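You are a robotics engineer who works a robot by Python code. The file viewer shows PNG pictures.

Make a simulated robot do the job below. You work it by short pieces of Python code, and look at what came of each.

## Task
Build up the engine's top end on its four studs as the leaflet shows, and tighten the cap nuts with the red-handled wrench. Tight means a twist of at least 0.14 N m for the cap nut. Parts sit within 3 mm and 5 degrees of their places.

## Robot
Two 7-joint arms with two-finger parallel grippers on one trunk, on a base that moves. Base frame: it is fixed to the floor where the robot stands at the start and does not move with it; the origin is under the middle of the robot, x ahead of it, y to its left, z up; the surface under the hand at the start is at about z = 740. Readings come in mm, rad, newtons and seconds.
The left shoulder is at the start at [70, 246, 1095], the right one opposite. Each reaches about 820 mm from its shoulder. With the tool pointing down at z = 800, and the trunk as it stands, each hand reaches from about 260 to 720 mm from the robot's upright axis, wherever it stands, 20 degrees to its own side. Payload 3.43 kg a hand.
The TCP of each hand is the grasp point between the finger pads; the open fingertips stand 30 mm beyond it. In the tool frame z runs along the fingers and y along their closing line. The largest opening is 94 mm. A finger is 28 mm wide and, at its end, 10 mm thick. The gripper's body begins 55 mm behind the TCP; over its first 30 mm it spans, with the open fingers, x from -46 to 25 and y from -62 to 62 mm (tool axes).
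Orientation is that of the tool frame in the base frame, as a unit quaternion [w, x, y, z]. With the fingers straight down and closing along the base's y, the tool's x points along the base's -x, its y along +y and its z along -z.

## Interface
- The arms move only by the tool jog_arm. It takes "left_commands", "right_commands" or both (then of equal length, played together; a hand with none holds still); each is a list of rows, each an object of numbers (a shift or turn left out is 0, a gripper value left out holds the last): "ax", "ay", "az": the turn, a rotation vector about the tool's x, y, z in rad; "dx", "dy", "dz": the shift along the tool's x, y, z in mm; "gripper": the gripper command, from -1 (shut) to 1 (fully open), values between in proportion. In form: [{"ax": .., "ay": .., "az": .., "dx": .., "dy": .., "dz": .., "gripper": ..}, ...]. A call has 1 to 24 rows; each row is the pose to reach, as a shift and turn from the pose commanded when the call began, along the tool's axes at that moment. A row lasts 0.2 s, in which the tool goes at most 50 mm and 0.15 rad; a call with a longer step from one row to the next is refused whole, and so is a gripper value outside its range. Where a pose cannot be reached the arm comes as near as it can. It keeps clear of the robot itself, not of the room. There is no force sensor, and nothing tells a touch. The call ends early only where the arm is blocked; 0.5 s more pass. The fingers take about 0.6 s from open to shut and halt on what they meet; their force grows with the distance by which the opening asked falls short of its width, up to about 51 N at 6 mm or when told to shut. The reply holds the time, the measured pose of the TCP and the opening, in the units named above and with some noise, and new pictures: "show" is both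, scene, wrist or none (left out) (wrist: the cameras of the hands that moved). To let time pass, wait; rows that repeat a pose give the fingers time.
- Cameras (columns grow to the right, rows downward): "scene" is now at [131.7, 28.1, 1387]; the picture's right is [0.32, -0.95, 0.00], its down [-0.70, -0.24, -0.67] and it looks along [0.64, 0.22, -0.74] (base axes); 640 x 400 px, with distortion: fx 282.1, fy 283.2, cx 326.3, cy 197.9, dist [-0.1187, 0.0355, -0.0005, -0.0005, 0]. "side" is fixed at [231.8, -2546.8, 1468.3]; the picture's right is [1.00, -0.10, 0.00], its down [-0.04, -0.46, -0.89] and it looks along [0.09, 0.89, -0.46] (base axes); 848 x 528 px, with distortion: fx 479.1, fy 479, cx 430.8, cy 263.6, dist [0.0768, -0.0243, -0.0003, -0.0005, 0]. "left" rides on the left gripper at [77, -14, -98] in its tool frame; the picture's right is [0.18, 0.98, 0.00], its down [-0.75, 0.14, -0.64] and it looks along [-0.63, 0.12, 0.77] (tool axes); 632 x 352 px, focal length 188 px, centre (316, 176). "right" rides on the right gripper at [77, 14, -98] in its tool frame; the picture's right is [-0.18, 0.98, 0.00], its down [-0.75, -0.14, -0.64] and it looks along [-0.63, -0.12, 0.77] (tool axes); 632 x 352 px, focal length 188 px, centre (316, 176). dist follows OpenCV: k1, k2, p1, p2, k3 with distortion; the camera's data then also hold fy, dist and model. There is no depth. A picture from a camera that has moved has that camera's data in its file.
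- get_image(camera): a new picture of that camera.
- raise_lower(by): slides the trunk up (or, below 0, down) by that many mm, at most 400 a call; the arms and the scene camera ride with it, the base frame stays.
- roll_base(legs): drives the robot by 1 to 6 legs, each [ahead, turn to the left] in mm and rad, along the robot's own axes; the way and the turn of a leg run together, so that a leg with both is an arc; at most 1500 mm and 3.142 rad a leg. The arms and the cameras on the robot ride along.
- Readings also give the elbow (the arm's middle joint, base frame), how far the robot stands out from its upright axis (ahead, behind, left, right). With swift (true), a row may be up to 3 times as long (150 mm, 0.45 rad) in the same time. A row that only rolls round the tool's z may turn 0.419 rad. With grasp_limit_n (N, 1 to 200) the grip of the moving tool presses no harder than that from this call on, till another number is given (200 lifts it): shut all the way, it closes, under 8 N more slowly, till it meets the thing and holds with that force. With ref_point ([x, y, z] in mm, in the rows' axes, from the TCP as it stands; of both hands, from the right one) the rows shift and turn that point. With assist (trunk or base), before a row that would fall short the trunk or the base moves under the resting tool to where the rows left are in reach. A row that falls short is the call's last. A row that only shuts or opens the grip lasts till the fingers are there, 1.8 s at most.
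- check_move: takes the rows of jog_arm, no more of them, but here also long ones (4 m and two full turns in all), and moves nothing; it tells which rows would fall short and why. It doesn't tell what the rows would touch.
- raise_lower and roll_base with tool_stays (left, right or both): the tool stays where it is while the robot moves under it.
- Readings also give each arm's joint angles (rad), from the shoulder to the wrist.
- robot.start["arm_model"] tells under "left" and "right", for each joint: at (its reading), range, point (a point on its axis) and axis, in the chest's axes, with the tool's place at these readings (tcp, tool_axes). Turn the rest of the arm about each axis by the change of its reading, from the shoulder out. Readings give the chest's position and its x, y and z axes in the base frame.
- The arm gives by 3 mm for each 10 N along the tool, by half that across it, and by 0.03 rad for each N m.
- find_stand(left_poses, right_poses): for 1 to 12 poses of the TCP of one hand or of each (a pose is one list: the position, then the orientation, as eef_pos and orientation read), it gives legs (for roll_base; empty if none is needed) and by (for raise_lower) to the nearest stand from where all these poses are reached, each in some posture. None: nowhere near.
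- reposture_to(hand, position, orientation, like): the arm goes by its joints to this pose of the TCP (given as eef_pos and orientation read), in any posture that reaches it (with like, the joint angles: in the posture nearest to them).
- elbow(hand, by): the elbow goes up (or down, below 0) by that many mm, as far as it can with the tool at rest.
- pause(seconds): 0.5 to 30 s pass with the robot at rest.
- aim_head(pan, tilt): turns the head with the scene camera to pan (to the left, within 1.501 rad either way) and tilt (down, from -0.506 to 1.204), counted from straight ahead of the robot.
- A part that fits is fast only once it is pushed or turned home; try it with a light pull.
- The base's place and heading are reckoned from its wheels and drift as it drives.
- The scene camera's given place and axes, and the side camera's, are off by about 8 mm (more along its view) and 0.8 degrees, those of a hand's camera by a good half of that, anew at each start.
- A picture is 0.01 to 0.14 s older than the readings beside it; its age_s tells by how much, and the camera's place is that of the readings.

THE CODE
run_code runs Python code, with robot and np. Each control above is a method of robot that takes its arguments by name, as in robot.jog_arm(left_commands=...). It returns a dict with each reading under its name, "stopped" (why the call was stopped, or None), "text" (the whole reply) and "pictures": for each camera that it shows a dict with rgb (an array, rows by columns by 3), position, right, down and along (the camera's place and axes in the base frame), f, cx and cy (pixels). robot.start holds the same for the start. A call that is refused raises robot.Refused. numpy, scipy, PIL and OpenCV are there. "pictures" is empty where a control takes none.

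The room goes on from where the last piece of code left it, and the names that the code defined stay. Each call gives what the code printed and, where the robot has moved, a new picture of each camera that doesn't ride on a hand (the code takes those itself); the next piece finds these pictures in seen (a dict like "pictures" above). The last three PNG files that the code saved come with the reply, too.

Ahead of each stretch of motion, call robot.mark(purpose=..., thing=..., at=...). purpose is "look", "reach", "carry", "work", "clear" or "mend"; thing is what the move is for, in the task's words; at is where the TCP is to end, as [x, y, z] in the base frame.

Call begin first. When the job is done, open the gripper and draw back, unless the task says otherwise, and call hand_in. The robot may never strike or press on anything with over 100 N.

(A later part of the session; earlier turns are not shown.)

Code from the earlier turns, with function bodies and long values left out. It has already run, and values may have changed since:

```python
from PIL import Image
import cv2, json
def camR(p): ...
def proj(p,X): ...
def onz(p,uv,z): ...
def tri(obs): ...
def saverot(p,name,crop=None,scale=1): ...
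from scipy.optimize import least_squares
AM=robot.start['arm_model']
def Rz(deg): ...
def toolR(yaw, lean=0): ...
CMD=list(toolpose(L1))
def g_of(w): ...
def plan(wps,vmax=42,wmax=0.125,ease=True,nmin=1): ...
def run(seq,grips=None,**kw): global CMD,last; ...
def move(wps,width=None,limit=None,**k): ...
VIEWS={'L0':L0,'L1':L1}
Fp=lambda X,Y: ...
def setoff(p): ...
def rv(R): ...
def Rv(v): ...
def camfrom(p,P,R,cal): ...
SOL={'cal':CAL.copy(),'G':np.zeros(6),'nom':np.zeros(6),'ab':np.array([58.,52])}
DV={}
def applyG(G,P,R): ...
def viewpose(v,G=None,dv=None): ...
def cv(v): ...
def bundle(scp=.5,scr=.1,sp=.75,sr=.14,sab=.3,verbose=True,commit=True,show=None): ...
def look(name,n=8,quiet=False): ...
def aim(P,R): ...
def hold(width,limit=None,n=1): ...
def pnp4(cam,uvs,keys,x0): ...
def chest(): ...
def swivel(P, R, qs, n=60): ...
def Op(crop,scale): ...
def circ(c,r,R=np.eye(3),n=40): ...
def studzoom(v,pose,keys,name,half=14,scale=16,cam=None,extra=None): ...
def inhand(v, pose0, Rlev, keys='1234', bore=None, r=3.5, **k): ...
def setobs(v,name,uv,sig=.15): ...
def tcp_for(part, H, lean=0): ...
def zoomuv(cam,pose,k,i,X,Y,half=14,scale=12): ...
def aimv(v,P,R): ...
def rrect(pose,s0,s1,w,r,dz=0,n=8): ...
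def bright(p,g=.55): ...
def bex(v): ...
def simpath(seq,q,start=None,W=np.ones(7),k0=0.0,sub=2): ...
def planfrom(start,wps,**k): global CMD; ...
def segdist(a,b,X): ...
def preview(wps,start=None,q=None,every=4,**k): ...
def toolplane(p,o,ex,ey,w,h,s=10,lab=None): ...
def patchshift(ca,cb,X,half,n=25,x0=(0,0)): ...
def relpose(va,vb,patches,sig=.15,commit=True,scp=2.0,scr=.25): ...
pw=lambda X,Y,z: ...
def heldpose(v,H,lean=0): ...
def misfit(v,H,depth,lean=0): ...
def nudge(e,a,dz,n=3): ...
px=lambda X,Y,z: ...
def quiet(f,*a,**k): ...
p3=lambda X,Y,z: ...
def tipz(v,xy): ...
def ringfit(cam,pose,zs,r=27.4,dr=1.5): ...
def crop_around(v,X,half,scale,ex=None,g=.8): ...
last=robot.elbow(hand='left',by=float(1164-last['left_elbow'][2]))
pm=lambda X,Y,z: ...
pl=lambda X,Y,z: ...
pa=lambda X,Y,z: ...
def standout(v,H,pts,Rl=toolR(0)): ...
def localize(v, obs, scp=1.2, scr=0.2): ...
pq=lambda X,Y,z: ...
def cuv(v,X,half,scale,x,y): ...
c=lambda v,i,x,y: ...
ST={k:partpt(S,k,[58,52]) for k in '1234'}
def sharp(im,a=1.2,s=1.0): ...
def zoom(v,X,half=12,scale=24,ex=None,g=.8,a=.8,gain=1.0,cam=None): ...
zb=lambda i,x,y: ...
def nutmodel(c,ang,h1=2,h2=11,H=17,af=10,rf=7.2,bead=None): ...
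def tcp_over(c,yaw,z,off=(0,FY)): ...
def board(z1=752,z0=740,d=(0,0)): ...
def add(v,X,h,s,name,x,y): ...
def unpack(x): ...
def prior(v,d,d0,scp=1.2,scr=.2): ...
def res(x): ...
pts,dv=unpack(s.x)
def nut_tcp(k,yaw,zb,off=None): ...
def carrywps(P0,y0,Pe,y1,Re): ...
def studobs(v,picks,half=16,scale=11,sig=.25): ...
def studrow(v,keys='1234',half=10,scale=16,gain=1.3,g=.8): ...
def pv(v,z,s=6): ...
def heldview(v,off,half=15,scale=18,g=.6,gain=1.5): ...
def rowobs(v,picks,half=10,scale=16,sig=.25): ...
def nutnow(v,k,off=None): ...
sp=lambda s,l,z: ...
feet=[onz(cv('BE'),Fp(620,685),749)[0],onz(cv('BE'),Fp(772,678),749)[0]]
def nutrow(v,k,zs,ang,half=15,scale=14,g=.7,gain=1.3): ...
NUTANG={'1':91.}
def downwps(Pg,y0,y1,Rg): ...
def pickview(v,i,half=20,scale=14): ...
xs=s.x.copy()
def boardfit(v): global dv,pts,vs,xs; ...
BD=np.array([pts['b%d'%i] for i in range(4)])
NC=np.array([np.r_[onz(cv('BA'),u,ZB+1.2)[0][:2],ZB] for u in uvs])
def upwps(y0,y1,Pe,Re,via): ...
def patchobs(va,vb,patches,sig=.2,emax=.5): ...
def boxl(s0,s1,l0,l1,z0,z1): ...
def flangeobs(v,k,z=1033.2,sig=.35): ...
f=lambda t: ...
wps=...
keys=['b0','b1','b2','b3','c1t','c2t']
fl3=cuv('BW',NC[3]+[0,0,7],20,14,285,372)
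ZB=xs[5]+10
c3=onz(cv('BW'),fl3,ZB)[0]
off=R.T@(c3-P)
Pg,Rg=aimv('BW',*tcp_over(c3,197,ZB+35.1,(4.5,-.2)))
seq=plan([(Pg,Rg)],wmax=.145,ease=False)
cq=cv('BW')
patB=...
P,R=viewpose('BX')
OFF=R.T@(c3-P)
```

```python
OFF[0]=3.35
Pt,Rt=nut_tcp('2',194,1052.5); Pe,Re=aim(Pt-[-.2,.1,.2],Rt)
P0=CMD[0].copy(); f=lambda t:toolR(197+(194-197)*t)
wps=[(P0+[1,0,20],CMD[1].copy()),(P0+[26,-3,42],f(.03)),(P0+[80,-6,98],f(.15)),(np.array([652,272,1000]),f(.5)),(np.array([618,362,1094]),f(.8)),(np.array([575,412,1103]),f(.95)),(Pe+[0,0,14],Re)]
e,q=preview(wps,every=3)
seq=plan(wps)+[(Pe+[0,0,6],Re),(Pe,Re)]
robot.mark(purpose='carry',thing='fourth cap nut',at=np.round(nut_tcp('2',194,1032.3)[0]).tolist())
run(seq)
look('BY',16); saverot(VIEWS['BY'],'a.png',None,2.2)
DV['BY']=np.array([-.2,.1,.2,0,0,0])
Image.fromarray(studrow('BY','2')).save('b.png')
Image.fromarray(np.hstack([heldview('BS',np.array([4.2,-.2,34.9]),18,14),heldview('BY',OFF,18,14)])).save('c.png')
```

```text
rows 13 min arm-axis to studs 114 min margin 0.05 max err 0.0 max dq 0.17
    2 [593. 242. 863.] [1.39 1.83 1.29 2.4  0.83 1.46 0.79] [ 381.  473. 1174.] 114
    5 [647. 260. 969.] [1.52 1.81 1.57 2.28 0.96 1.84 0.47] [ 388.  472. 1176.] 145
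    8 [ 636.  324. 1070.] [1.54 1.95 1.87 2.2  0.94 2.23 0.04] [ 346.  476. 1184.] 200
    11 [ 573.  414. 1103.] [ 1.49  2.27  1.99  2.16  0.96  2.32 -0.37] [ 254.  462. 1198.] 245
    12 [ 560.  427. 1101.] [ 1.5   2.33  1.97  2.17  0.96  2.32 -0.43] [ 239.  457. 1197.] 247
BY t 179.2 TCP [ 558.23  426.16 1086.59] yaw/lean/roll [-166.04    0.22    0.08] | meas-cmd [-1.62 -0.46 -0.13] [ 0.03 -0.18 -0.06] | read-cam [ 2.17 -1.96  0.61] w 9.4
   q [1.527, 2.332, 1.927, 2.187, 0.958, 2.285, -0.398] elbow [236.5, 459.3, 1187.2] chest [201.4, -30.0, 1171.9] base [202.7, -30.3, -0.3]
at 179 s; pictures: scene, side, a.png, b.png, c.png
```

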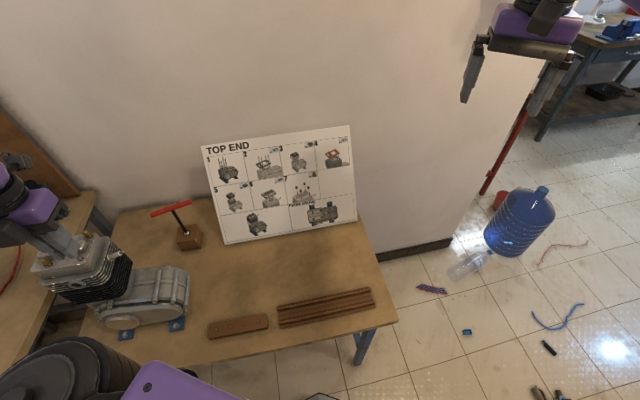

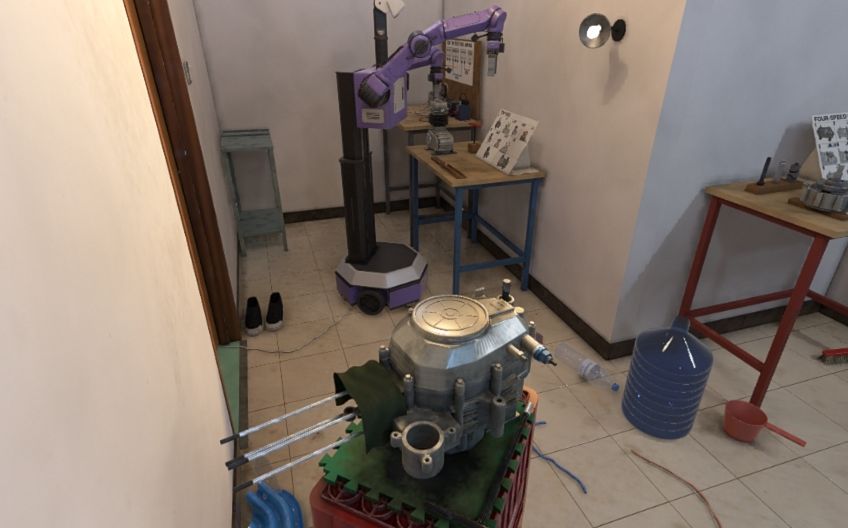

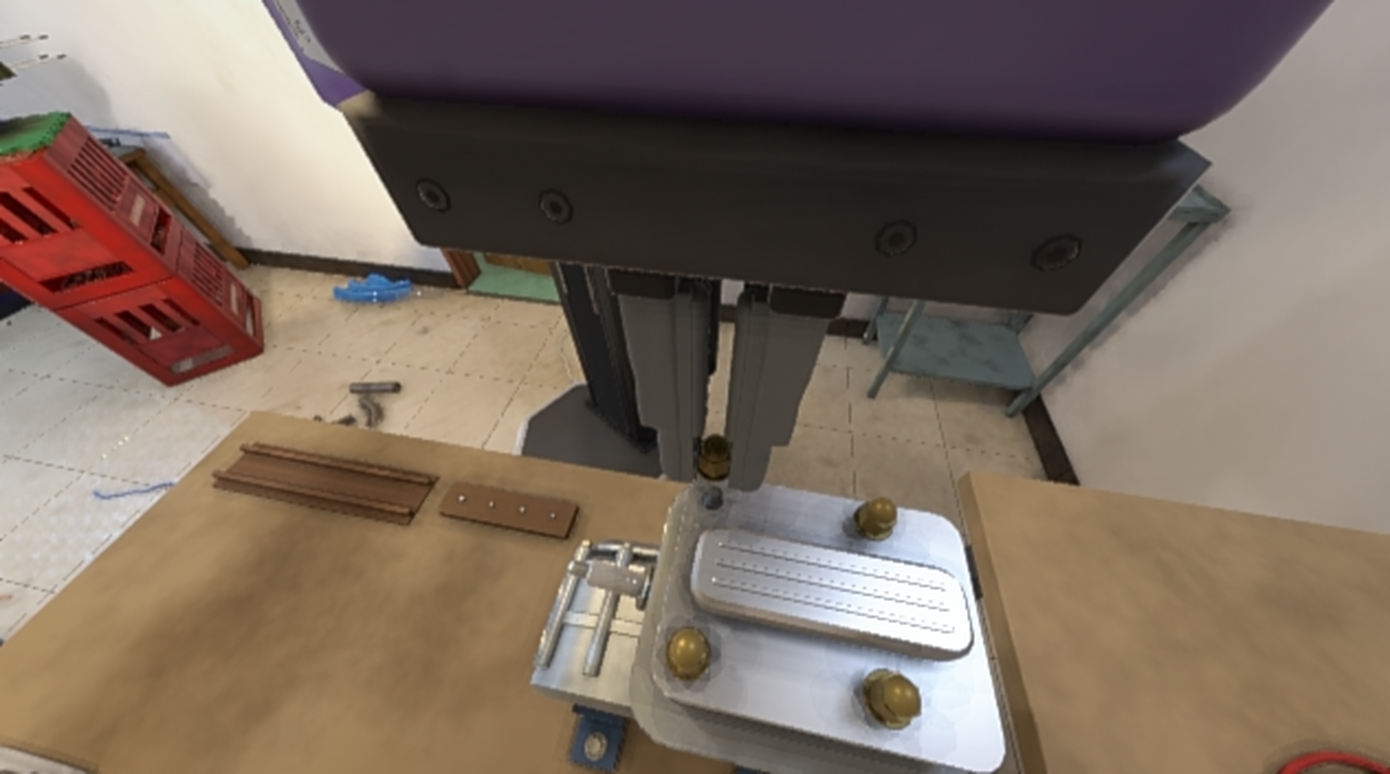

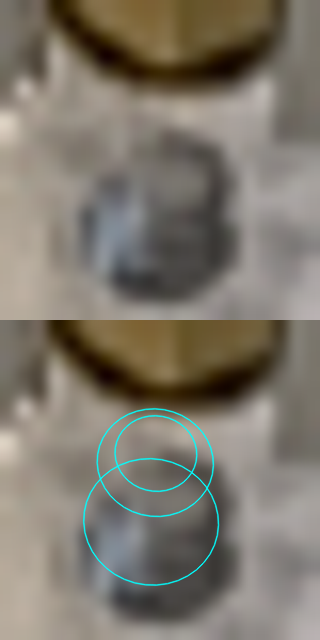

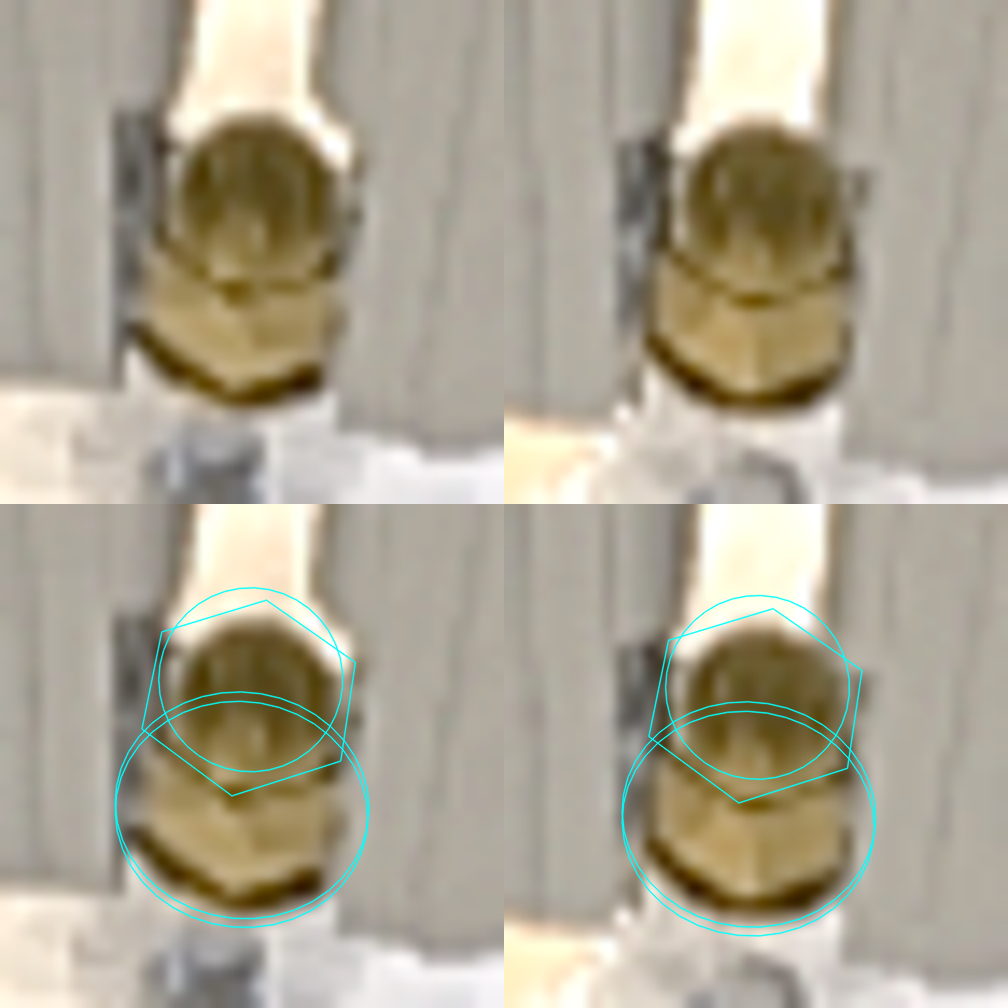

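```python
ob=rowobs('BY',{'2':(174,170)}); localize('BY',ob,scp=2)
ob2=[flangeobs('BY','1')]+patchobs('BS','BY',[(BD[1],14),(BD[0],14),(sp(49,0,1040),7),(sp(-26,0,1040),7),(sp(58,-29,1028.5),8),(sp(58,29,1028.5),8),(feet[0],9)],.3)
localize('BY',ob+ob2,scp=2); nutnow('BY','2')
Image.fromarray(studrow('BY','2',gain=1.1)).save('a.png')
Image.fromarray(np.vstack([nutrow('BY',k,(1032.5,),NUTANG[k],17,12) for k in '134'])).save('b.png')
```

```text
BY dv [-1.52 -1.37  0.88 -0.05 -0.18  0.1 ] res px [[0.04, 0.05]]
  flange 1 [-0.69  0.21  0.  ] r 6.68 e 0.60
   [551. 171. 755.] shift [0.33 1.88] e 0.27
   [560. 137. 755.] shift [-0.7   2.02] e 0.27
   [ 571.  509. 1040.] shift [ 0.1  -0.42] e 1.09
   [ 589.  436. 1040.] shift [ 0.3  -1.58] e 0.98
   [ 597.  525. 1028.] shift [-0.46 -0.2 ] e 0.24
   [ 541.  511. 1028.] shift [-0.1  -0.12] e 0.52
   [673. 380. 749.] shift [-0.25  0.82] e 0.42
BY dv [-0.97 -1.29  1.6  -0.17 -0.15  0.08] res px [[-0.21, 0.19], [0.32, -0.29], [0.03, 0.24], [0.33, -0.13], [-0.0, -0.04], [-0.04, 0.17]]
BY nut bottom - stud tip [-0.68 -1.49 17.67] tilt [ 0.15 -0.17]
at 179 s; pictures: a.png, b.png
```

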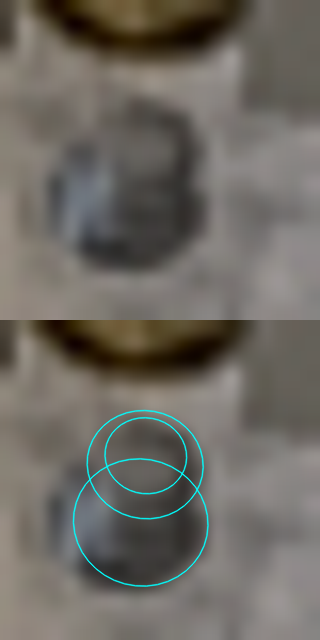

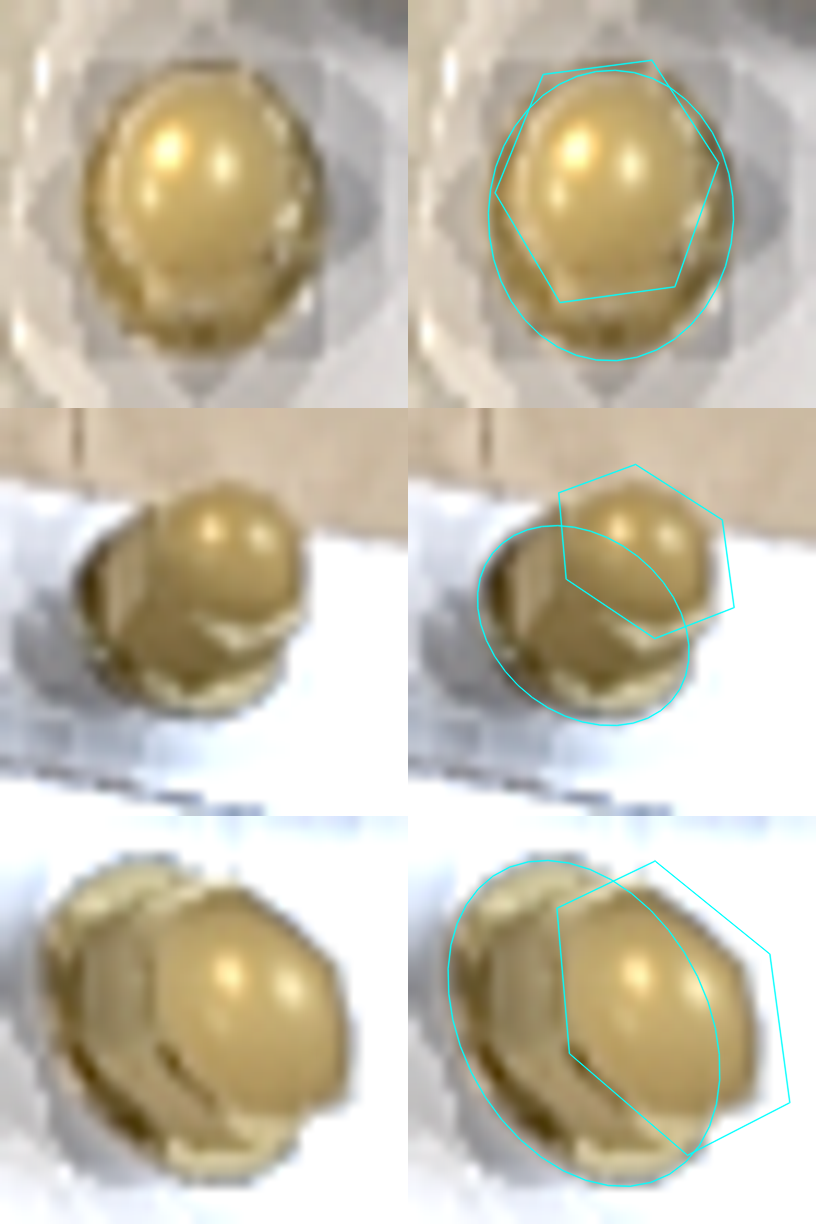

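```python
Pc,Rc_=aimv('BY',*nut_tcp('2',194,1037.6))
move([(Pc+[0,0,6],Rc_),(Pc,Rc_)],vmax=9)
look('BZ',16); DV['BZ']=DV['BY'].copy()
pat2=[(sp(58,29,1028.5),8),(sp(49,0,1040),7),(sp(-26,0,1040),7),(ST['1']+[0,0,2],7),(ST['4']+[0,0,2],7),(ST['3']+[0,0,2],7),(BD[1],14),(BD[3],14),(feet[0],12)]
relpose('BY','BZ',pat2); nutnow('BZ','2')
```

```text
BZ t 180.3 TCP [ 560.16  428.98 1069.34] yaw/lean/roll [-166.02    0.26   -0.29] | meas-cmd [-0.48  0.98 -1.07] [ 0.23 -0.28  0.04] | read-cam [ 1.84 -1.98  1.56] w 9.4
   q [1.553, 2.337, 1.862, 2.199, 0.942, 2.238, -0.372] elbow [238.0, 454.5, 1183.9] chest [201.4, -30.0, 1171.9] base [202.7, -30.3, -0.3]
   [ 541.  511. 1028.] shift [-1.06 -0.36] e 0.21
   [ 571.  509. 1040.] shift [-0.87 -0.51] e 0.60
   [ 589.  436. 1040.] shift [-0.95 -0.93] e 0.59
   [ 615.  439. 1038.] shift [-0.92 -1.01] e 0.42
   [ 601.  496. 1038.] shift [-0.93 -0.23] e 0.18
   [ 550.  483. 1038.] shift [-1.31 -0.25] e 0.26
   [551. 171. 755.] shift [-2.26 -2.49] e 0.26
   [534. 238. 755.] shift [-3.12 -2.87] e 0.36
   [673. 380. 749.] shift [-1.36 -1.38] e 0.39
BZ dv [-0.27 -0.73  0.38 -0.03 -0.27  0.22] +- [0.09 0.08 0.17 0.03 0.04 0.05] res px [0.37 0.26 0.32 0.13 0.04 0.46 0.24]
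BZ nut bottom - stud tip [0.77 0.66 0.16] tilt [0.12 0.13]
at 180 s; pictures: scene, side
```

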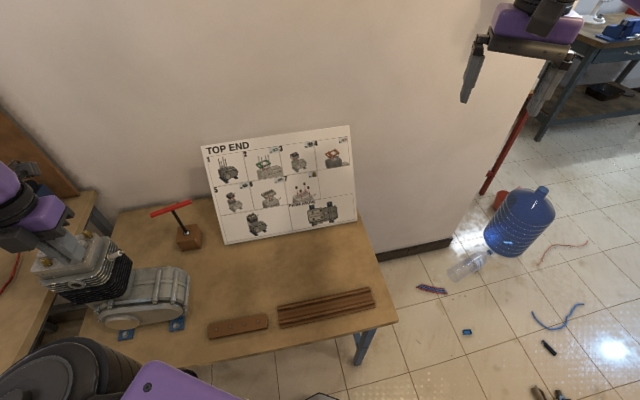

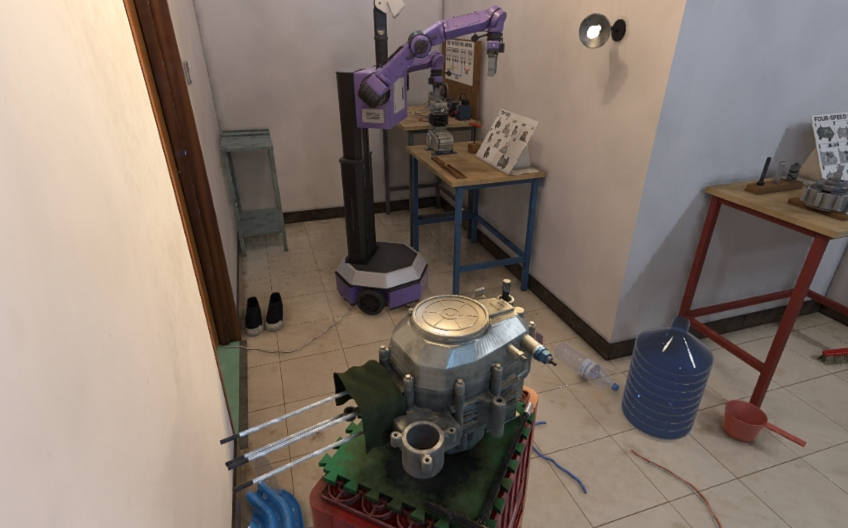

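```python
Pa=CMD[0]+[-.8,-.7,0]; Rc_=CMD[1].copy()
run([(Pa,Rc_),(Pa-[0,0,1.5],Rc_),(Pa-[0,0,3.8],Rc_),(Pa-[0,0,5.4],Rc_)])
look('CA',16); DV['CA']=DV['BZ'].copy()
relpose('BZ','CA',pat2,scp=3); nutnow('CA','2')
Image.fromarray(np.hstack([heldview(v,OFF,18,14) for v in ('BZ','CA')])).save('b.png')
```

```text
CA t 181.4 TCP [ 559.35  426.62 1066.01] yaw/lean/roll [-166.08    0.15   -0.24] | meas-cmd [-0.48 -0.69  0.99] [ 0.15 -0.19 -0.02] | read-cam [2.45 0.58 0.19] w 9.3
   q [1.559, 2.34, 1.845, 2.204, 0.941, 2.225, -0.367] elbow [234.2, 458.5, 1183.8] chest [201.7, -30.9, 1172.3] base [202.7, -30.3, -0.3]
   [ 541.  511. 1028.] shift [ 0.59 -0.6 ] e 0.18
   [ 571.  509. 1040.] shift [ 0.25 -0.69] e 0.33
   [ 589.  436. 1040.] shift [0.12 0.41] e 0.42
   [ 615.  439. 1038.] shift [-0.24  0.38] e 0.35
   [ 601.  496. 1038.] shift [-0.16 -0.17] e 0.15
   [ 550.  483. 1038.] shift [ 0.46 -0.13] e 0.18
   [551. 171. 755.] shift [0.72 1.11] e 0.37
   [534. 238. 755.] shift [0.97 1.74] e 0.23
   [673. 380. 749.] shift [-0.32 -0.04] e 0.22
CA dv [ 0.16 -0.95  1.88 -0.   -0.22  0.13] +- [0.07 0.06 0.12 0.03 0.04 0.04] res px [0.06 0.29 0.03 0.06 0.29 0.19 0.09 0.42 0.34]
CA nut bottom - stud tip [ 0.36 -0.25 -3.75] tilt [0.07 0.17]
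at 181 s; pictures: scene, side, b.png
```

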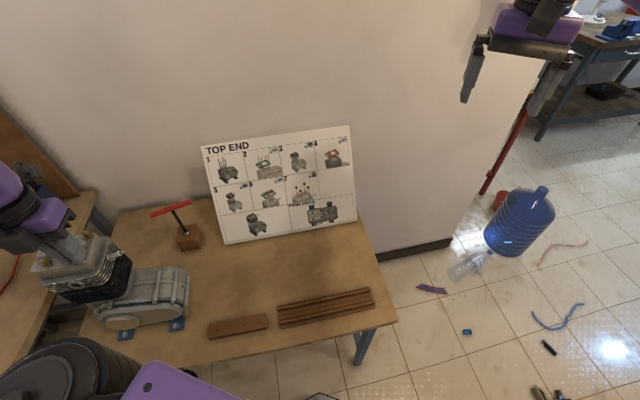

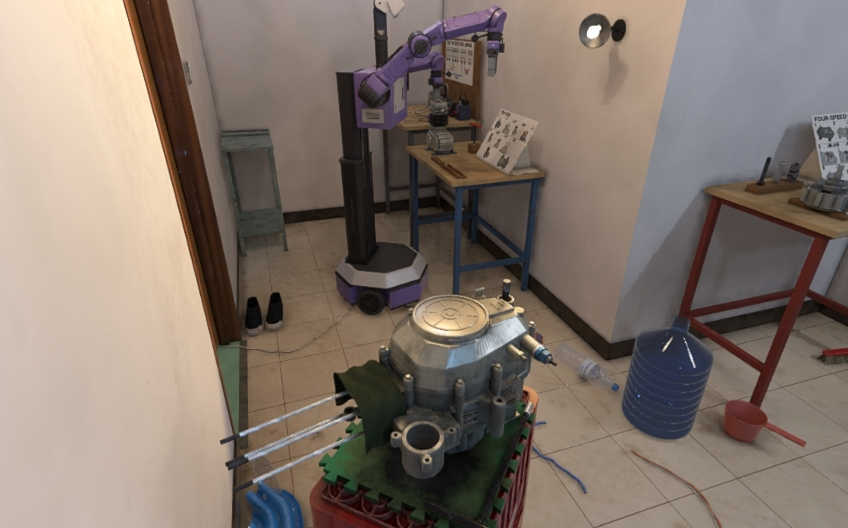

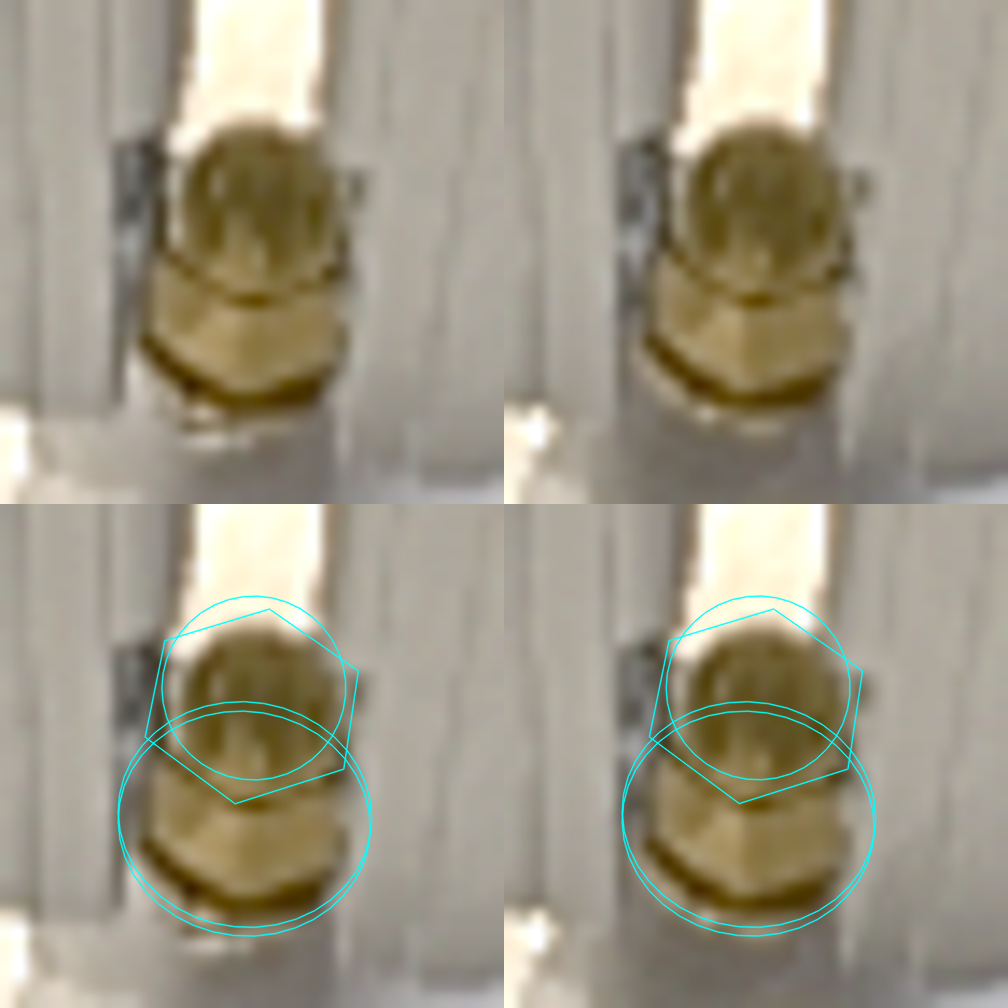

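```python
NUTANG['2']=110.
W0=np.array([790,390,850.])
for v in VIEWS:
    try: cam=cv(v)
    except: continue
    X=np.array([[788,385,797],[768,445,892],[820,345,892]],float)
    c_=(X-cam['position'])@camR(cam).T; uv=proj(cam,X)
    ok=(c_[:,2]>0)&(uv[:,0]>0)&(uv[:,0]<632)&(uv[:,1]>0)&(uv[:,1]<352)
    if ok.sum()>=2: print(v,ok.astype(int),c_[:,2].round(),uv.round().tolist())
Image.fromarray(np.vstack([np.hstack([zoom(v,W0,56,5,gain=1.1,a=.4) for v in vv]) for vv in (('BD','A'),('G','L1'))])).save('b.png')
```

```text
L1 [1 1 1] [420. 330. 371.] [[389.0, 71.0], [442.0, 65.0], [381.0, 101.0]]
A [1 1 1] [383. 314. 318.] [[444.0, 173.0], [510.0, 212.0], [442.0, 215.0]]
F [1 1 1] [396. 299. 301.] [[202.0, 236.0], [171.0, 294.0], [164.0, 223.0]]
G [1 1 1] [430. 333. 335.] [[269.0, 88.0], [260.0, 96.0], [254.0, 33.0]]
H [1 1 1] [402. 306. 308.] [[223.0, 86.0], [199.0, 94.0], [192.0, 26.0]]
I [1 1 1] [367. 270. 272.] [[215.0, 77.0], [185.0, 84.0], [178.0, 7.0]]
J [1 1 0] [349. 252. 254.] [[212.0, 72.0], [178.0, 76.0], [171.0, -6.0]]
K [1 1 0] [244. 148. 149.] [[176.0, 24.0], [96.0, 2.0], [83.0, -137.0]]
AD [1 1 0] [310. 235. 204.] [[207.0, 19.0], [174.0, 37.0], [145.0, -83.0]]
AE [1 1 0] [293. 218. 188.] [[202.0, 13.0], [165.0, 31.0], [133.0, -101.0]]
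AG [1 1 0] [174. 107.  85.] [[494.0, 133.0], [496.0, 226.0], [777.0, 181.0]]
AH [1 1 0] [135.  68.  47.] [[546.0, 169.0], [601.0, 350.0], [1161.0, 325.0]]
AI [1 1 0] [135.  68.  46.] [[545.0, 168.0], [599.0, 348.0], [1164.0, 323.0]]
AJ [1 1 0] [142.  75.  54.] [[534.0, 161.0], [573.0, 319.0], [1054.0, 285.0]]
AK [1 1 0] [178. 110.  89.] [[490.0, 134.0], [489.0, 223.0], [757.0, 180.0]]
BD [1 1 1] [428. 315. 387.] [[393.0, 137.0], [425.0, 131.0], [408.0, 181.0]]
at 181 s; pictures: b.png
```

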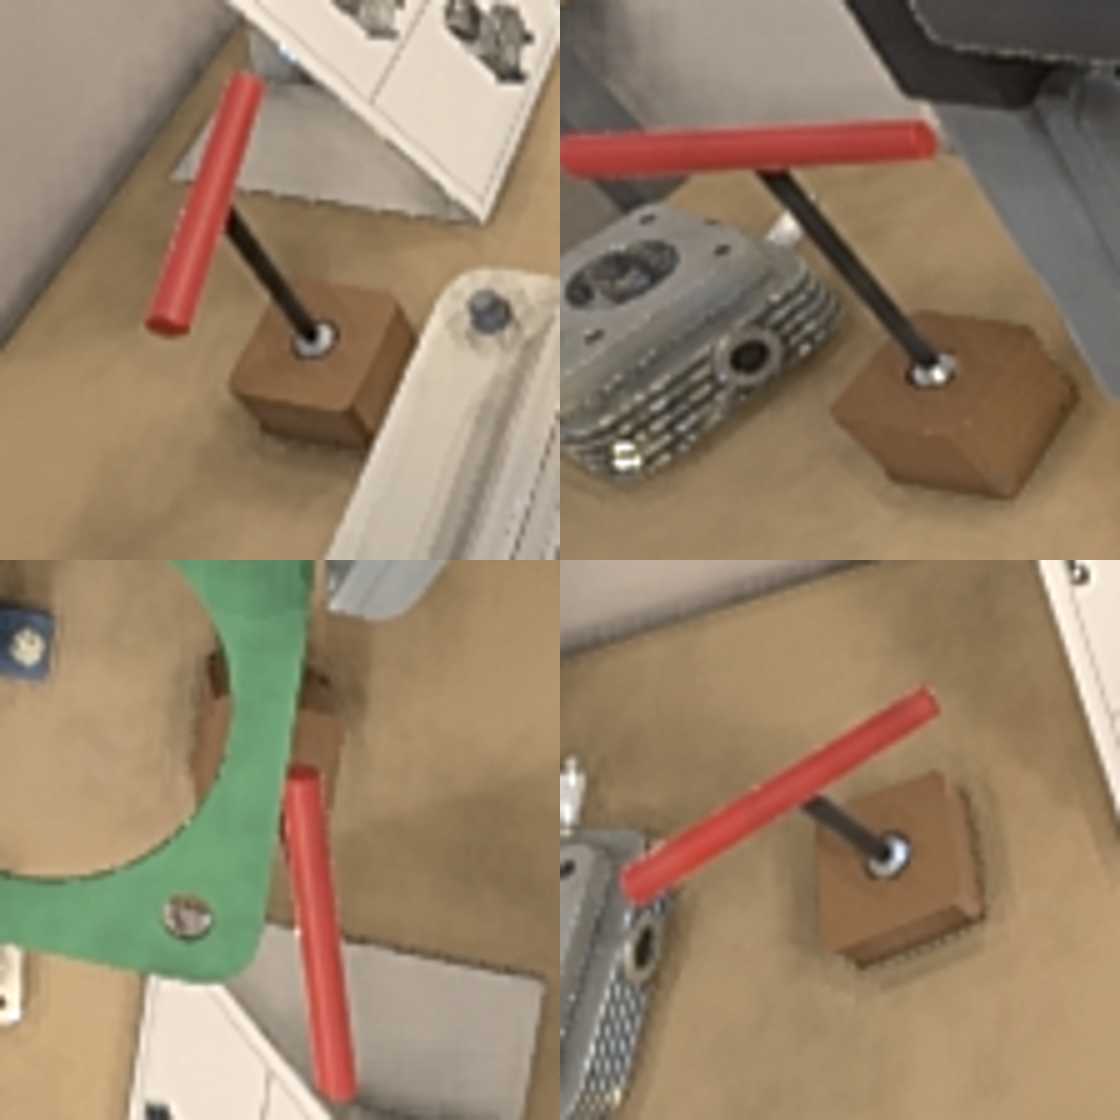

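```python
w=lambda v,x,y:(cv(v),cuv(v,W0,56,5,x,y))
E1,r=tri([w('BD',168,325),w('G',303,772),w('L1',632,889)]); print(E1,r)
E2,r=tri([w('BD',247,80),w('G',340,1093),w('L1',932,700),w('A',925,139)]); print(E2,r)
SB,r=tri([w('BD',312,334),w('L1',886,852),w('A',930,364)]); print(SB,r)
WM=(E1+E2)/2; print(WM,np.linalg.norm(E1-E2),(WM-SB),np.degrees(np.arctan2(*(E2-E1)[[1,0]])))
Image.fromarray(np.vstack([np.hstack([zoom(v,SB,56,5,[np.array([E1,E2]),np.array([WM,SB])],gain=1.1,a=.4) for v in vv]) for vv in (('AG','AH'),('BA','K'))])).save('b.png')
```

```text
[769.39 437.91 904.14] [array([-0. , -0.6]), array([ 0.6, -0.4]), array([0.1, 0.8])]
[821.79 341.53 905.37] [array([-0.3, -0.5]), array([0.7, 0.3]), array([-0.2,  0.6]), array([0. , 0.7])]
[795.81 389.04 794.58] [array([-0.3, -0.1]), array([ 0.1, -0.1]), array([-0.2,  0.4])]
[795.59 389.72 904.76] 109.71097782147277 [ -0.22   0.69 110.18] -61.468123823434425
at 181 s; pictures: b.png
```

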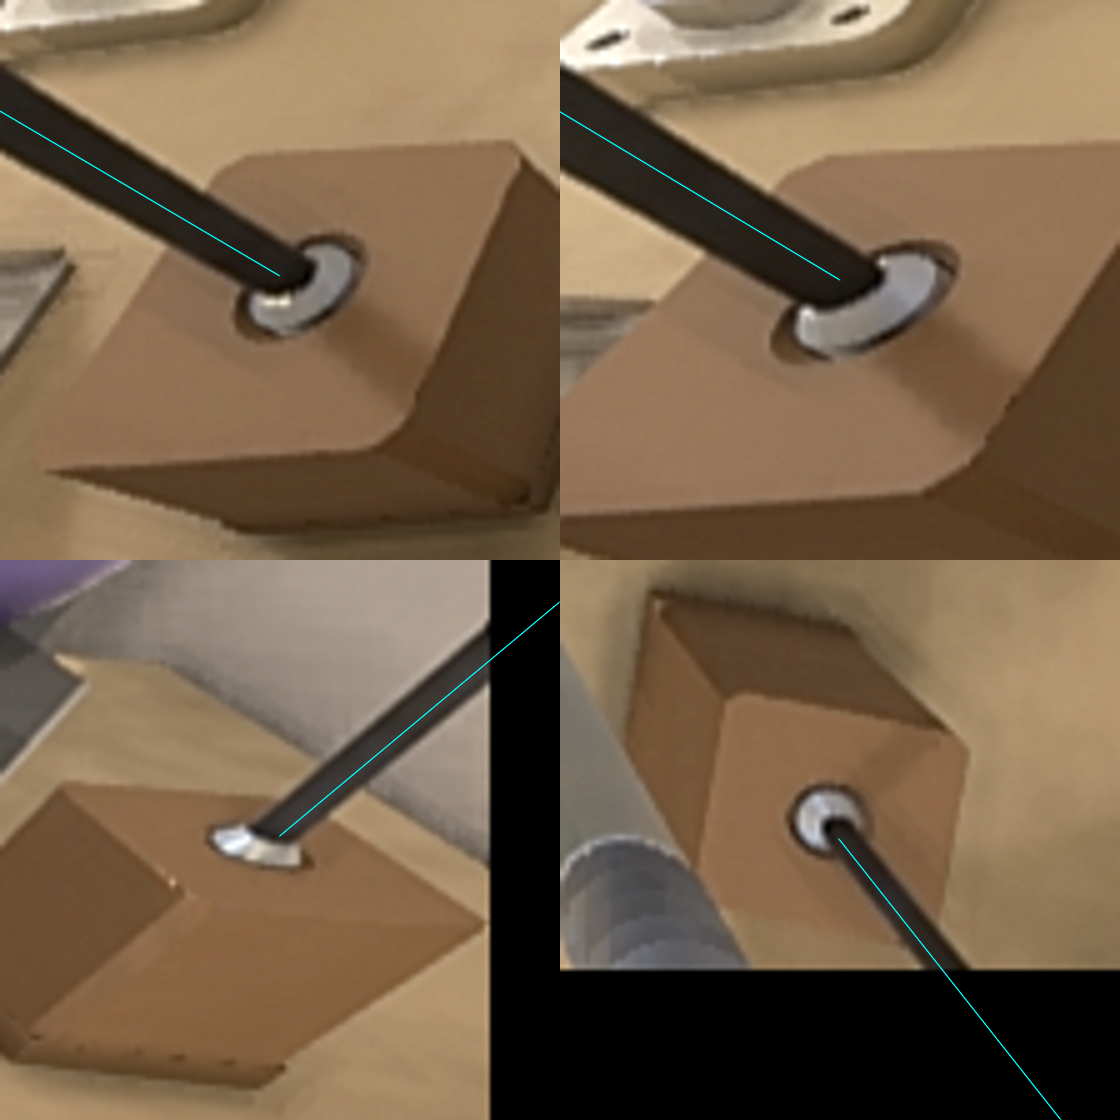

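```python
WM=np.array([795.7,389.4,904.8]); WH=298.5
print('wall line',onz(cv('BD'),[Fp(455,395),Fp(168,768)],742))
P=CMD[0].copy();R=CMD[1].copy()
Pt,Rt=tcp_over(WM,WH,WM[2]+14,(0,-.3)); Pw,Rw=aim(Pt,Rt)
f=lambda t:toolR(194+(WH-194)*t)
st=(P+[0,0,30],R)
wpsW=[(np.array([610,410,1104]),f(.25)),(np.array([700,395,1075]),f(.62)),(Pw+[-12,0,85],f(.95)),(Pw+[0,0,42],Rw)]
e,q=preview(wpsW+[(Pw,Rw)],start=st,every=3)
e,q=preview([(Pw+[0,0,70],Rw),(np.array([750,405,1150]),toolR(330)),(np.array([680,425,1235]),toolR(360)),(np.r_[ST['1'][:2],1235],toolR(380)),(np.r_[ST['1'][:2],1200],toolR(380))],start=e,q=q,every=3)
for k in '324':
    e,q=preview([(e[0]+[0,0,30],e[1]),(np.r_[ST[k][:2],1230],toolR(380)),(np.r_[ST[k][:2],1200],toolR(380))],start=e,q=q,every=30)
```

```text
wall line [[984.96 315.02 742.  ]
 [910.33 691.74 742.  ]]
rows 17 min arm-axis to studs 104 min margin 0.27 max err 0.0 max dq 0.16
    2 [ 594.  414. 1103.] [ 1.54  2.18  1.96  2.1   0.88  2.39 -0.08] [ 279.  468. 1189.] 235
    5 [ 640.  404. 1099.] [1.59 2.01 1.9  2.   0.79 2.42 0.33] [ 330.  474. 1181.] 212
    8 [ 691.  396. 1079.] [1.66 1.84 1.77 1.87 0.76 2.35 0.76] [ 378.  472. 1174.] 183
    11 [ 744.  392. 1049.] [1.69 1.69 1.64 1.7  0.8  2.2  1.21] [ 423.  463. 1174.] 161
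    14 [791. 390. 981.] [1.63 1.55 1.51 1.51 0.96 1.9  1.68] [ 461.  449. 1173.] 136
    16 [795. 390. 919.] [1.53 1.52 1.43 1.48 1.08 1.67 1.82] [ 468.  445. 1167.] 104
rows 15 min arm-axis to studs 116 min margin 0.00 max err 521.7 max dq 3.96
    2 [ 792.  391. 1024.] [1.69 1.54 1.56 1.5  0.87 2.07 1.74] [ 463.  448. 1177.] 152
    5 [ 757.  403. 1134.] [1.87 1.56 1.7  1.52 0.44 2.66 1.69] [ 455.  451. 1186.] 178
    8 [ 713.  416. 1213.] [ 2.7   1.15  2.38  1.56  1.81  2.7  -2.81] [ 455.  416. 1307.] 279
    11 [ 647.  433. 1235.] [ 0.56  2.42  2.57  1.67  1.56  2.09 -3.  ] [ 316.  404. 1361.] 355
    14 [ 615.  439. 1200.] [ 0.75  2.43  2.47  1.81  1.52  2.05 -3.  ] [ 284.  415. 1340.] 347
rows 5 min arm-axis to studs 348 min margin 0.00 max err 9.7 max dq 0.11
    4 [ 550.  483. 1200.] [ 0.89  2.57  2.3   1.85  1.49  2.08 -3.  ] [ 233.  401. 1333.] 348
rows 4 min arm-axis to studs 350 min margin 0.00 max err 11.5 max dq 0.07
    3 [ 564.  427. 1200.] [ 0.92  2.53  2.41  1.97  1.49  2.11 -3.  ] [ 235.  407. 1326.] 350
rows 5 min arm-axis to studs 348 min margin 0.00 max err 0.0 max dq 0.18
    4 [ 601.  496. 1200.] [ 0.73  2.46  2.37  1.69  1.52  2.04 -3.  ] [ 279.  411. 1344.] 348
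at 181 s; pictures: none, as the robot has not moved
```

```python
print(last['trunk travel left (down, up)'])
for a,p_ in zip(AM['left']['axis'],AM['left']['point']): print(np.round(a,2),np.round(p_))
sv=list(last['chest position']); last['chest position']=[sv[0],sv[1],sv[2]+80]
q=np.array([1.53,1.52,1.43,1.48,1.08,1.67,1.82]); e=(Pw+[0,0,80],Rw)
e,q=preview([(np.array([765,400,1130]),toolR(325)),(np.array([690,422,1228]),toolR(355)),(np.r_[ST['1'][:2],1235],toolR(380)),(np.r_[ST['1'][:2],1200],toolR(380))],start=e,q=q,every=2)
for k in '324':
    e,q=preview([(e[0]+[0,0,30],e[1]),(np.r_[ST[k][:2],1230],toolR(380)),(np.r_[ST[k][:2],1200],toolR(380))],start=e,q=q,every=30)
last['chest position']=sv
```

```text
[-755.0, 85.0]
[ 0. -1. -0.] [ 70. 177.   0.]
[-0.97  0.    0.23] [ 70. 246.   0.]
[-0.23  0.01 -0.97] [ 90. 246.  85.]
[-0.4   0.91  0.1 ] [163. 257. 276.]
[-0.85 -0.41  0.33] [264. 303. 268.]
[ 0.03 -0.87  0.5 ] [456. 397. 193.]
[-0. -0.  1.] [456. 397. 138.]
rows 14 min arm-axis to studs 194 min margin 0.05 max err 0.0 max dq 0.17
    1 [ 786.  393. 1056.] [1.62 1.57 1.5  1.53 0.97 1.88 1.91] [ 456.  451. 1252.] 213
    3 [ 769.  399. 1119.] [1.7  1.62 1.6  1.58 0.82 2.15 2.  ] [ 442.  457. 1256.] 235
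    5 [ 743.  407. 1175.] [1.76 1.66 1.71 1.63 0.63 2.44 2.05] [ 429.  461. 1257.] 249
    7 [ 706.  418. 1220.] [1.71 1.73 1.9  1.68 0.4  2.76 2.01] [ 410.  467. 1260.] 263
    9 [ 663.  429. 1231.] [1.58 1.87 2.05 1.79 0.45 2.8  2.2 ] [ 368.  473. 1266.] 288
    11 [ 618.  439. 1235.] [1.52 2.03 2.1  1.89 0.58 2.74 2.45] [ 321.  473. 1273.] 317
    13 [ 615.  439. 1200.] [1.61 2.08 1.95 1.96 0.68 2.57 2.65] [ 308.  473. 1259.] 301
rows 5 min arm-axis to studs 319 min margin 0.24 max err 0.0 max dq 0.15
    4 [ 550.  483. 1200.] [1.55 2.32 1.98 1.99 0.77 2.5  2.51] [ 239.  456. 1268.] 332
rows 4 min arm-axis to studs 326 min margin 0.25 max err 0.0 max dq 0.10
    3 [ 564.  427. 1200.] [1.58 2.26 2.   2.13 0.81 2.52 2.7 ] [ 255.  462. 1264.] 326
rows 5 min arm-axis to studs 321 min margin 0.29 max err 0.0 max dq 0.18
    4 [ 601.  496. 1200.] [1.45 2.17 2.01 1.83 0.81 2.42 2.57] [ 284.  468. 1282.] 321
at 181 s; pictures: none, as the robot has not moved
```

```python
robot.mark(purpose='clear',thing='fourth cap nut',at=(P+[0,0,30]).round().tolist())
run([(P+[0,0,dz],R) for dz in (1.5,1.7,1.7,12,30)],[g_of(9.),g_of(20),g_of(22),g_of(26),g_of(30)])
look('CB',12,True); DV['CB']=DV['BY'].copy()
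robot.mark(purpose='reach',thing='red-handled wrench',at=np.round(Pw).tolist())
seq=plan(wpsW[:-1]+[(Pw+[0,0,52],Rw)],wmax=.14)+[(Pw+[0,0,38],Rw)]
run(seq,[g_of(40)]*len(seq))
look('CC',16); saverot(VIEWS['CC'],'a.png',None,2.2)
saverot(VIEWS['CB'],'b.png',(160,0,440,190),4)
```

```text
CC t 186.5 TCP [795.77 389.22 956.92] yaw/lean/roll [-61.76   0.11  -0.02] | meas-cmd [ 1.16 -0.96 -0.17] [ 0.14  0.11 -0.28] | read-cam [0.63 0.18 1.08] w 39.8
   q [1.609, 1.525, 1.463, 1.489, 1.009, 1.813, 1.759] elbow [465.0, 446.5, 1172.0] chest [201.9, -30.1, 1172.5] base [202.7, -30.3, -0.3]
at 186 s; pictures: scene, side, a.png, b.png
```

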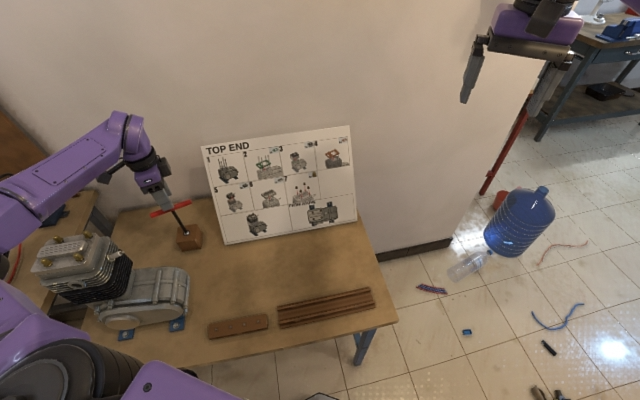

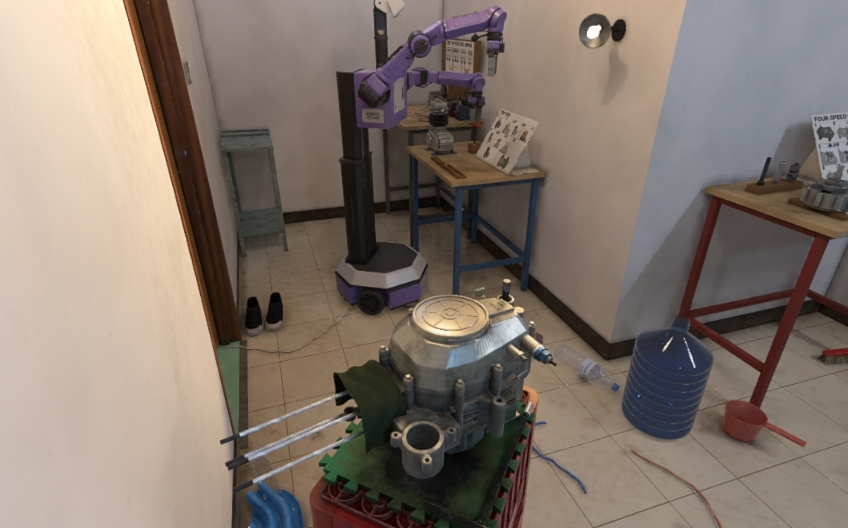

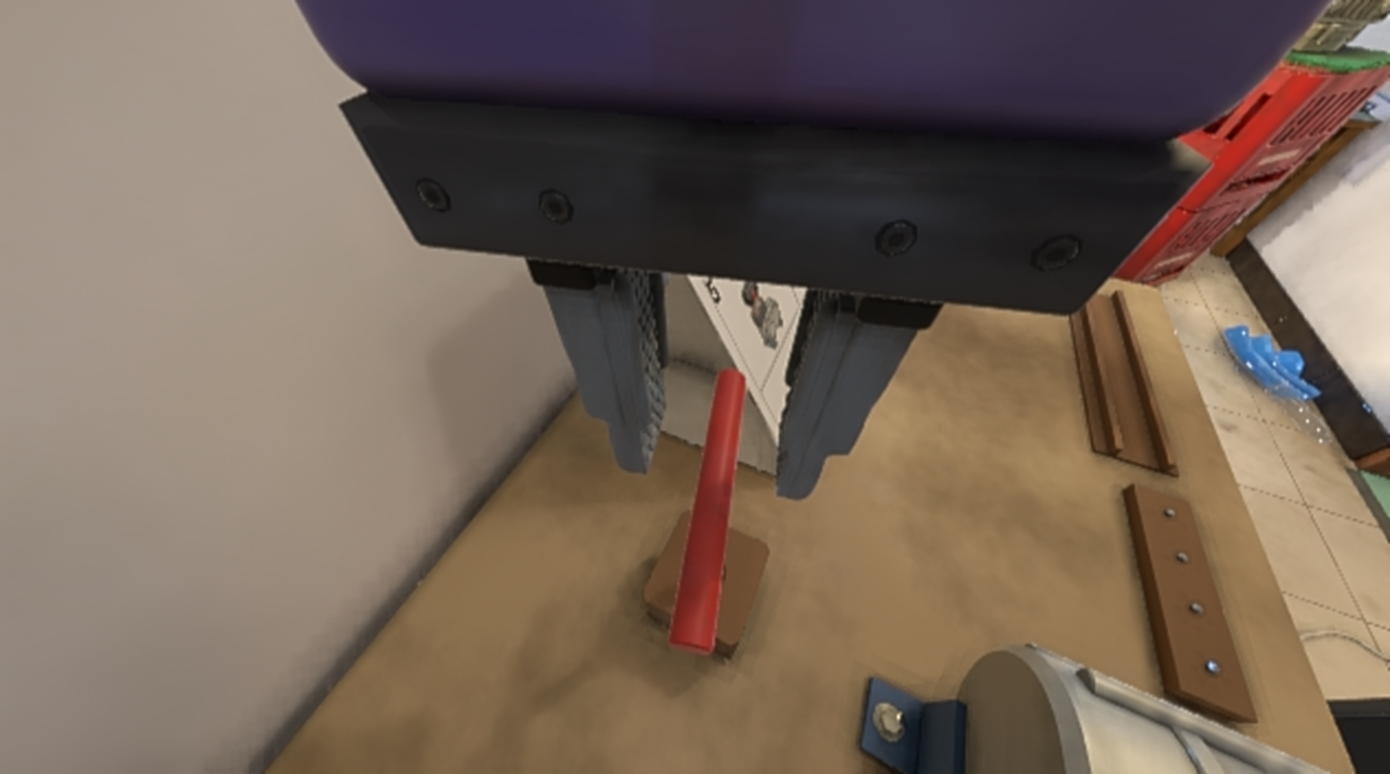

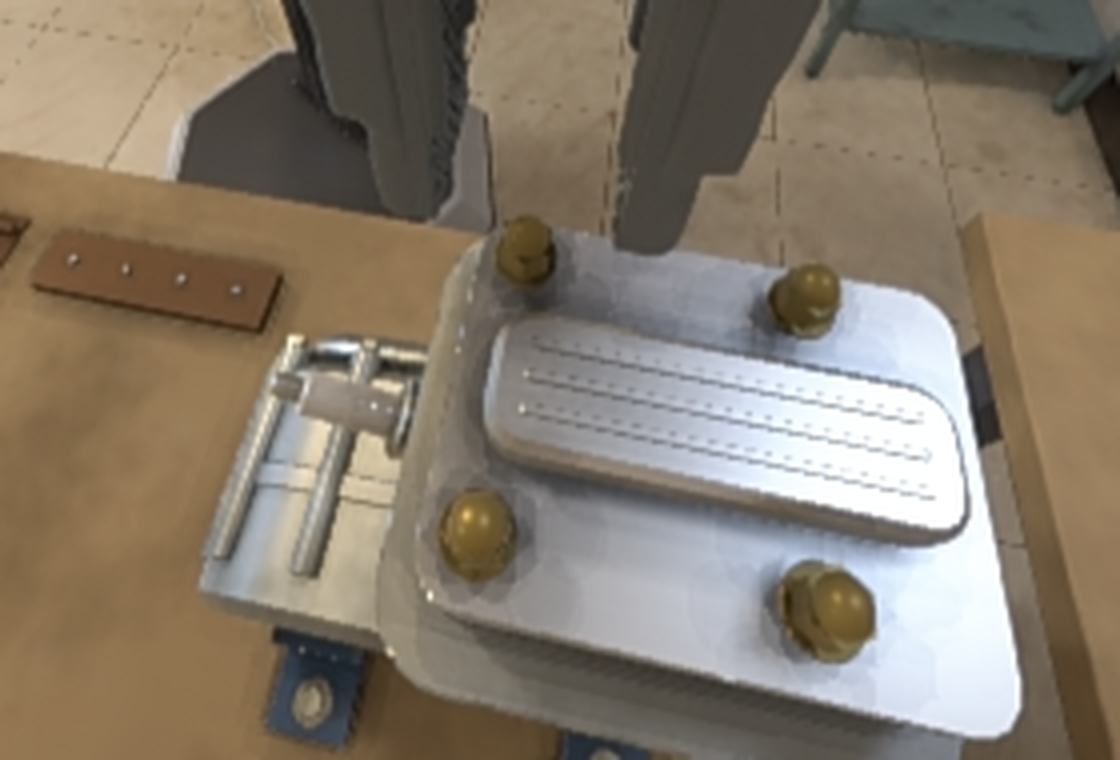

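```python
from scipy.spatial import ConvexHull
from skimage import measure as _m if False else None
```

```text
Traceback (most recent call last):
  File "code152", line 2
    from skimage import measure as _m if False else None
                                      ^^
SyntaxError: invalid syntax
at 186 s; pictures: none, as the robot has not moved
```

```python
from scipy.spatial import ConvexHull
from scipy.ndimage import map_coordinates
def redmap(v):
    f=VIEWS[v]['rgb'].astype(float); return (f[...,0]-f[...,1])/(f[...,0]+f[...,1]+10)
def rededge(v,seed,thr=None):
    r=redmap(v); thr=thr or .30
    up=cv2.resize(r.astype(np.float32),None,fx=4,fy=4,interpolation=cv2.INTER_LINEAR)
    n,lab=cv2.connectedComponents((up>thr).astype(np.uint8)); l=lab[int(seed[1]*4+2),int(seed[0]*4+2)]
    cs,_=cv2.findContours((lab==l).astype(np.uint8),cv2.RETR_EXTERNAL,cv2.CHAIN_APPROX_NONE)
    e=(max(cs,key=len)[:,0,:]+.5)/4-.5
    return e[(e[:,0]>1)&(e[:,0]<630)&(e[:,1]>1)&(e[:,1]<350)][::3]
def barpts(c,h,tilt,L,r):
    a=Rz(h)@[np.cos(np.radians(tilt)),0,np.sin(np.radians(tilt))]; u=Rz(h)@[0,1,0]; w_=np.cross(a,u); t=np.linspace(0,2*np.pi,48,endpoint=False)
    ring=r*(np.outer(np.cos(t),u)+np.outer(np.sin(t),w_)); return np.vstack([c+a*L/2+ring,c-a*L/2+ring])
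def hulldist(uv,e):
    H=ConvexHull(uv); return (e@H.equations[:,:2].T+H.equations[:,2]).max(1)
vv=['CC','BD','L1','A','G']
ED={v:rededge(v,proj(cv(v),WM)[0]) for v in vv}
def resb(x):
    out=[]
    for j,v in enumerate(vv):
        d=DV.get(v,np.zeros(6))+x[8+6*j:14+6*j]; cam=camfrom(VIEWS[v],*viewpose(v,None,d),SOL['cal'])
        out.append((hulldist(proj(cam,barpts(x[:3],x[3],x[4],x[5],x[6])),ED[v])-x[7])/.3*np.sqrt(25/len(ED[v])))
        out.append(np.r_[x[8+6*j:11+6*j]/1.0,x[11+6*j:14+6*j]/.15])
    return np.concatenate(out+[[x[7]/.5]])
sb=least_squares(resb,np.r_[WM,WH,0,110,6.5,0,np.zeros(6*len(vv))+1e-3],loss='soft_l1',f_scale=1,diff_step=None,x_scale=1.,max_nfev=60)
print(sb.x[:8],np.sqrt(np.diag(np.linalg.inv(sb.jac.T@sb.jac)))[:8]); print(sb.x[8:].reshape(-1,6))
DV['CC']=sb.x[8:14].copy(); BAR=sb.x[:8].copy()
P,R=viewpose('CC'); print('bar in tool',R.T@(BAR[:3]-P))
def baroutline(v,b):
    X=barpts(b[:3],*b[3:7]); H=ConvexHull(proj(cv(v),X)); return X[np.r_[H.vertices,H.vertices[0]]]
Image.fromarray(np.hstack([zoom('CC',WM-[0,0,20],80,5,None,a=.3),zoom('CC',WM-[0,0,20],80,5,[baroutline('CC',BAR),circ(np.r_[BAR[:2],790],9.2),circ(np.r_[BAR[:2],791],8)],a=.3)])).save('b.png')
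```

```text
[795.31 389.81 903.65 299.05  -0.33 108.38   6.71  -0.34] [0.71 0.66 1.01 0.14 0.25 0.52 0.14 0.1 ]
[[ 0.5   0.64  0.9  -0.02 -0.03 -0.03]
 [-0.33 -0.09 -0.44  0.03  0.09 -0.09]
 [ 0.13 -0.02 -0.37 -0.03 -0.01 -0.02]
 [ 0.26 -0.14 -0.03  0.   -0.   -0.06]
 [-0.6  -0.3   0.11 -0.05  0.03  0.09]]
bar in tool [ 0.3  -1.21 54.06]
at 186 s; pictures: b.png
```

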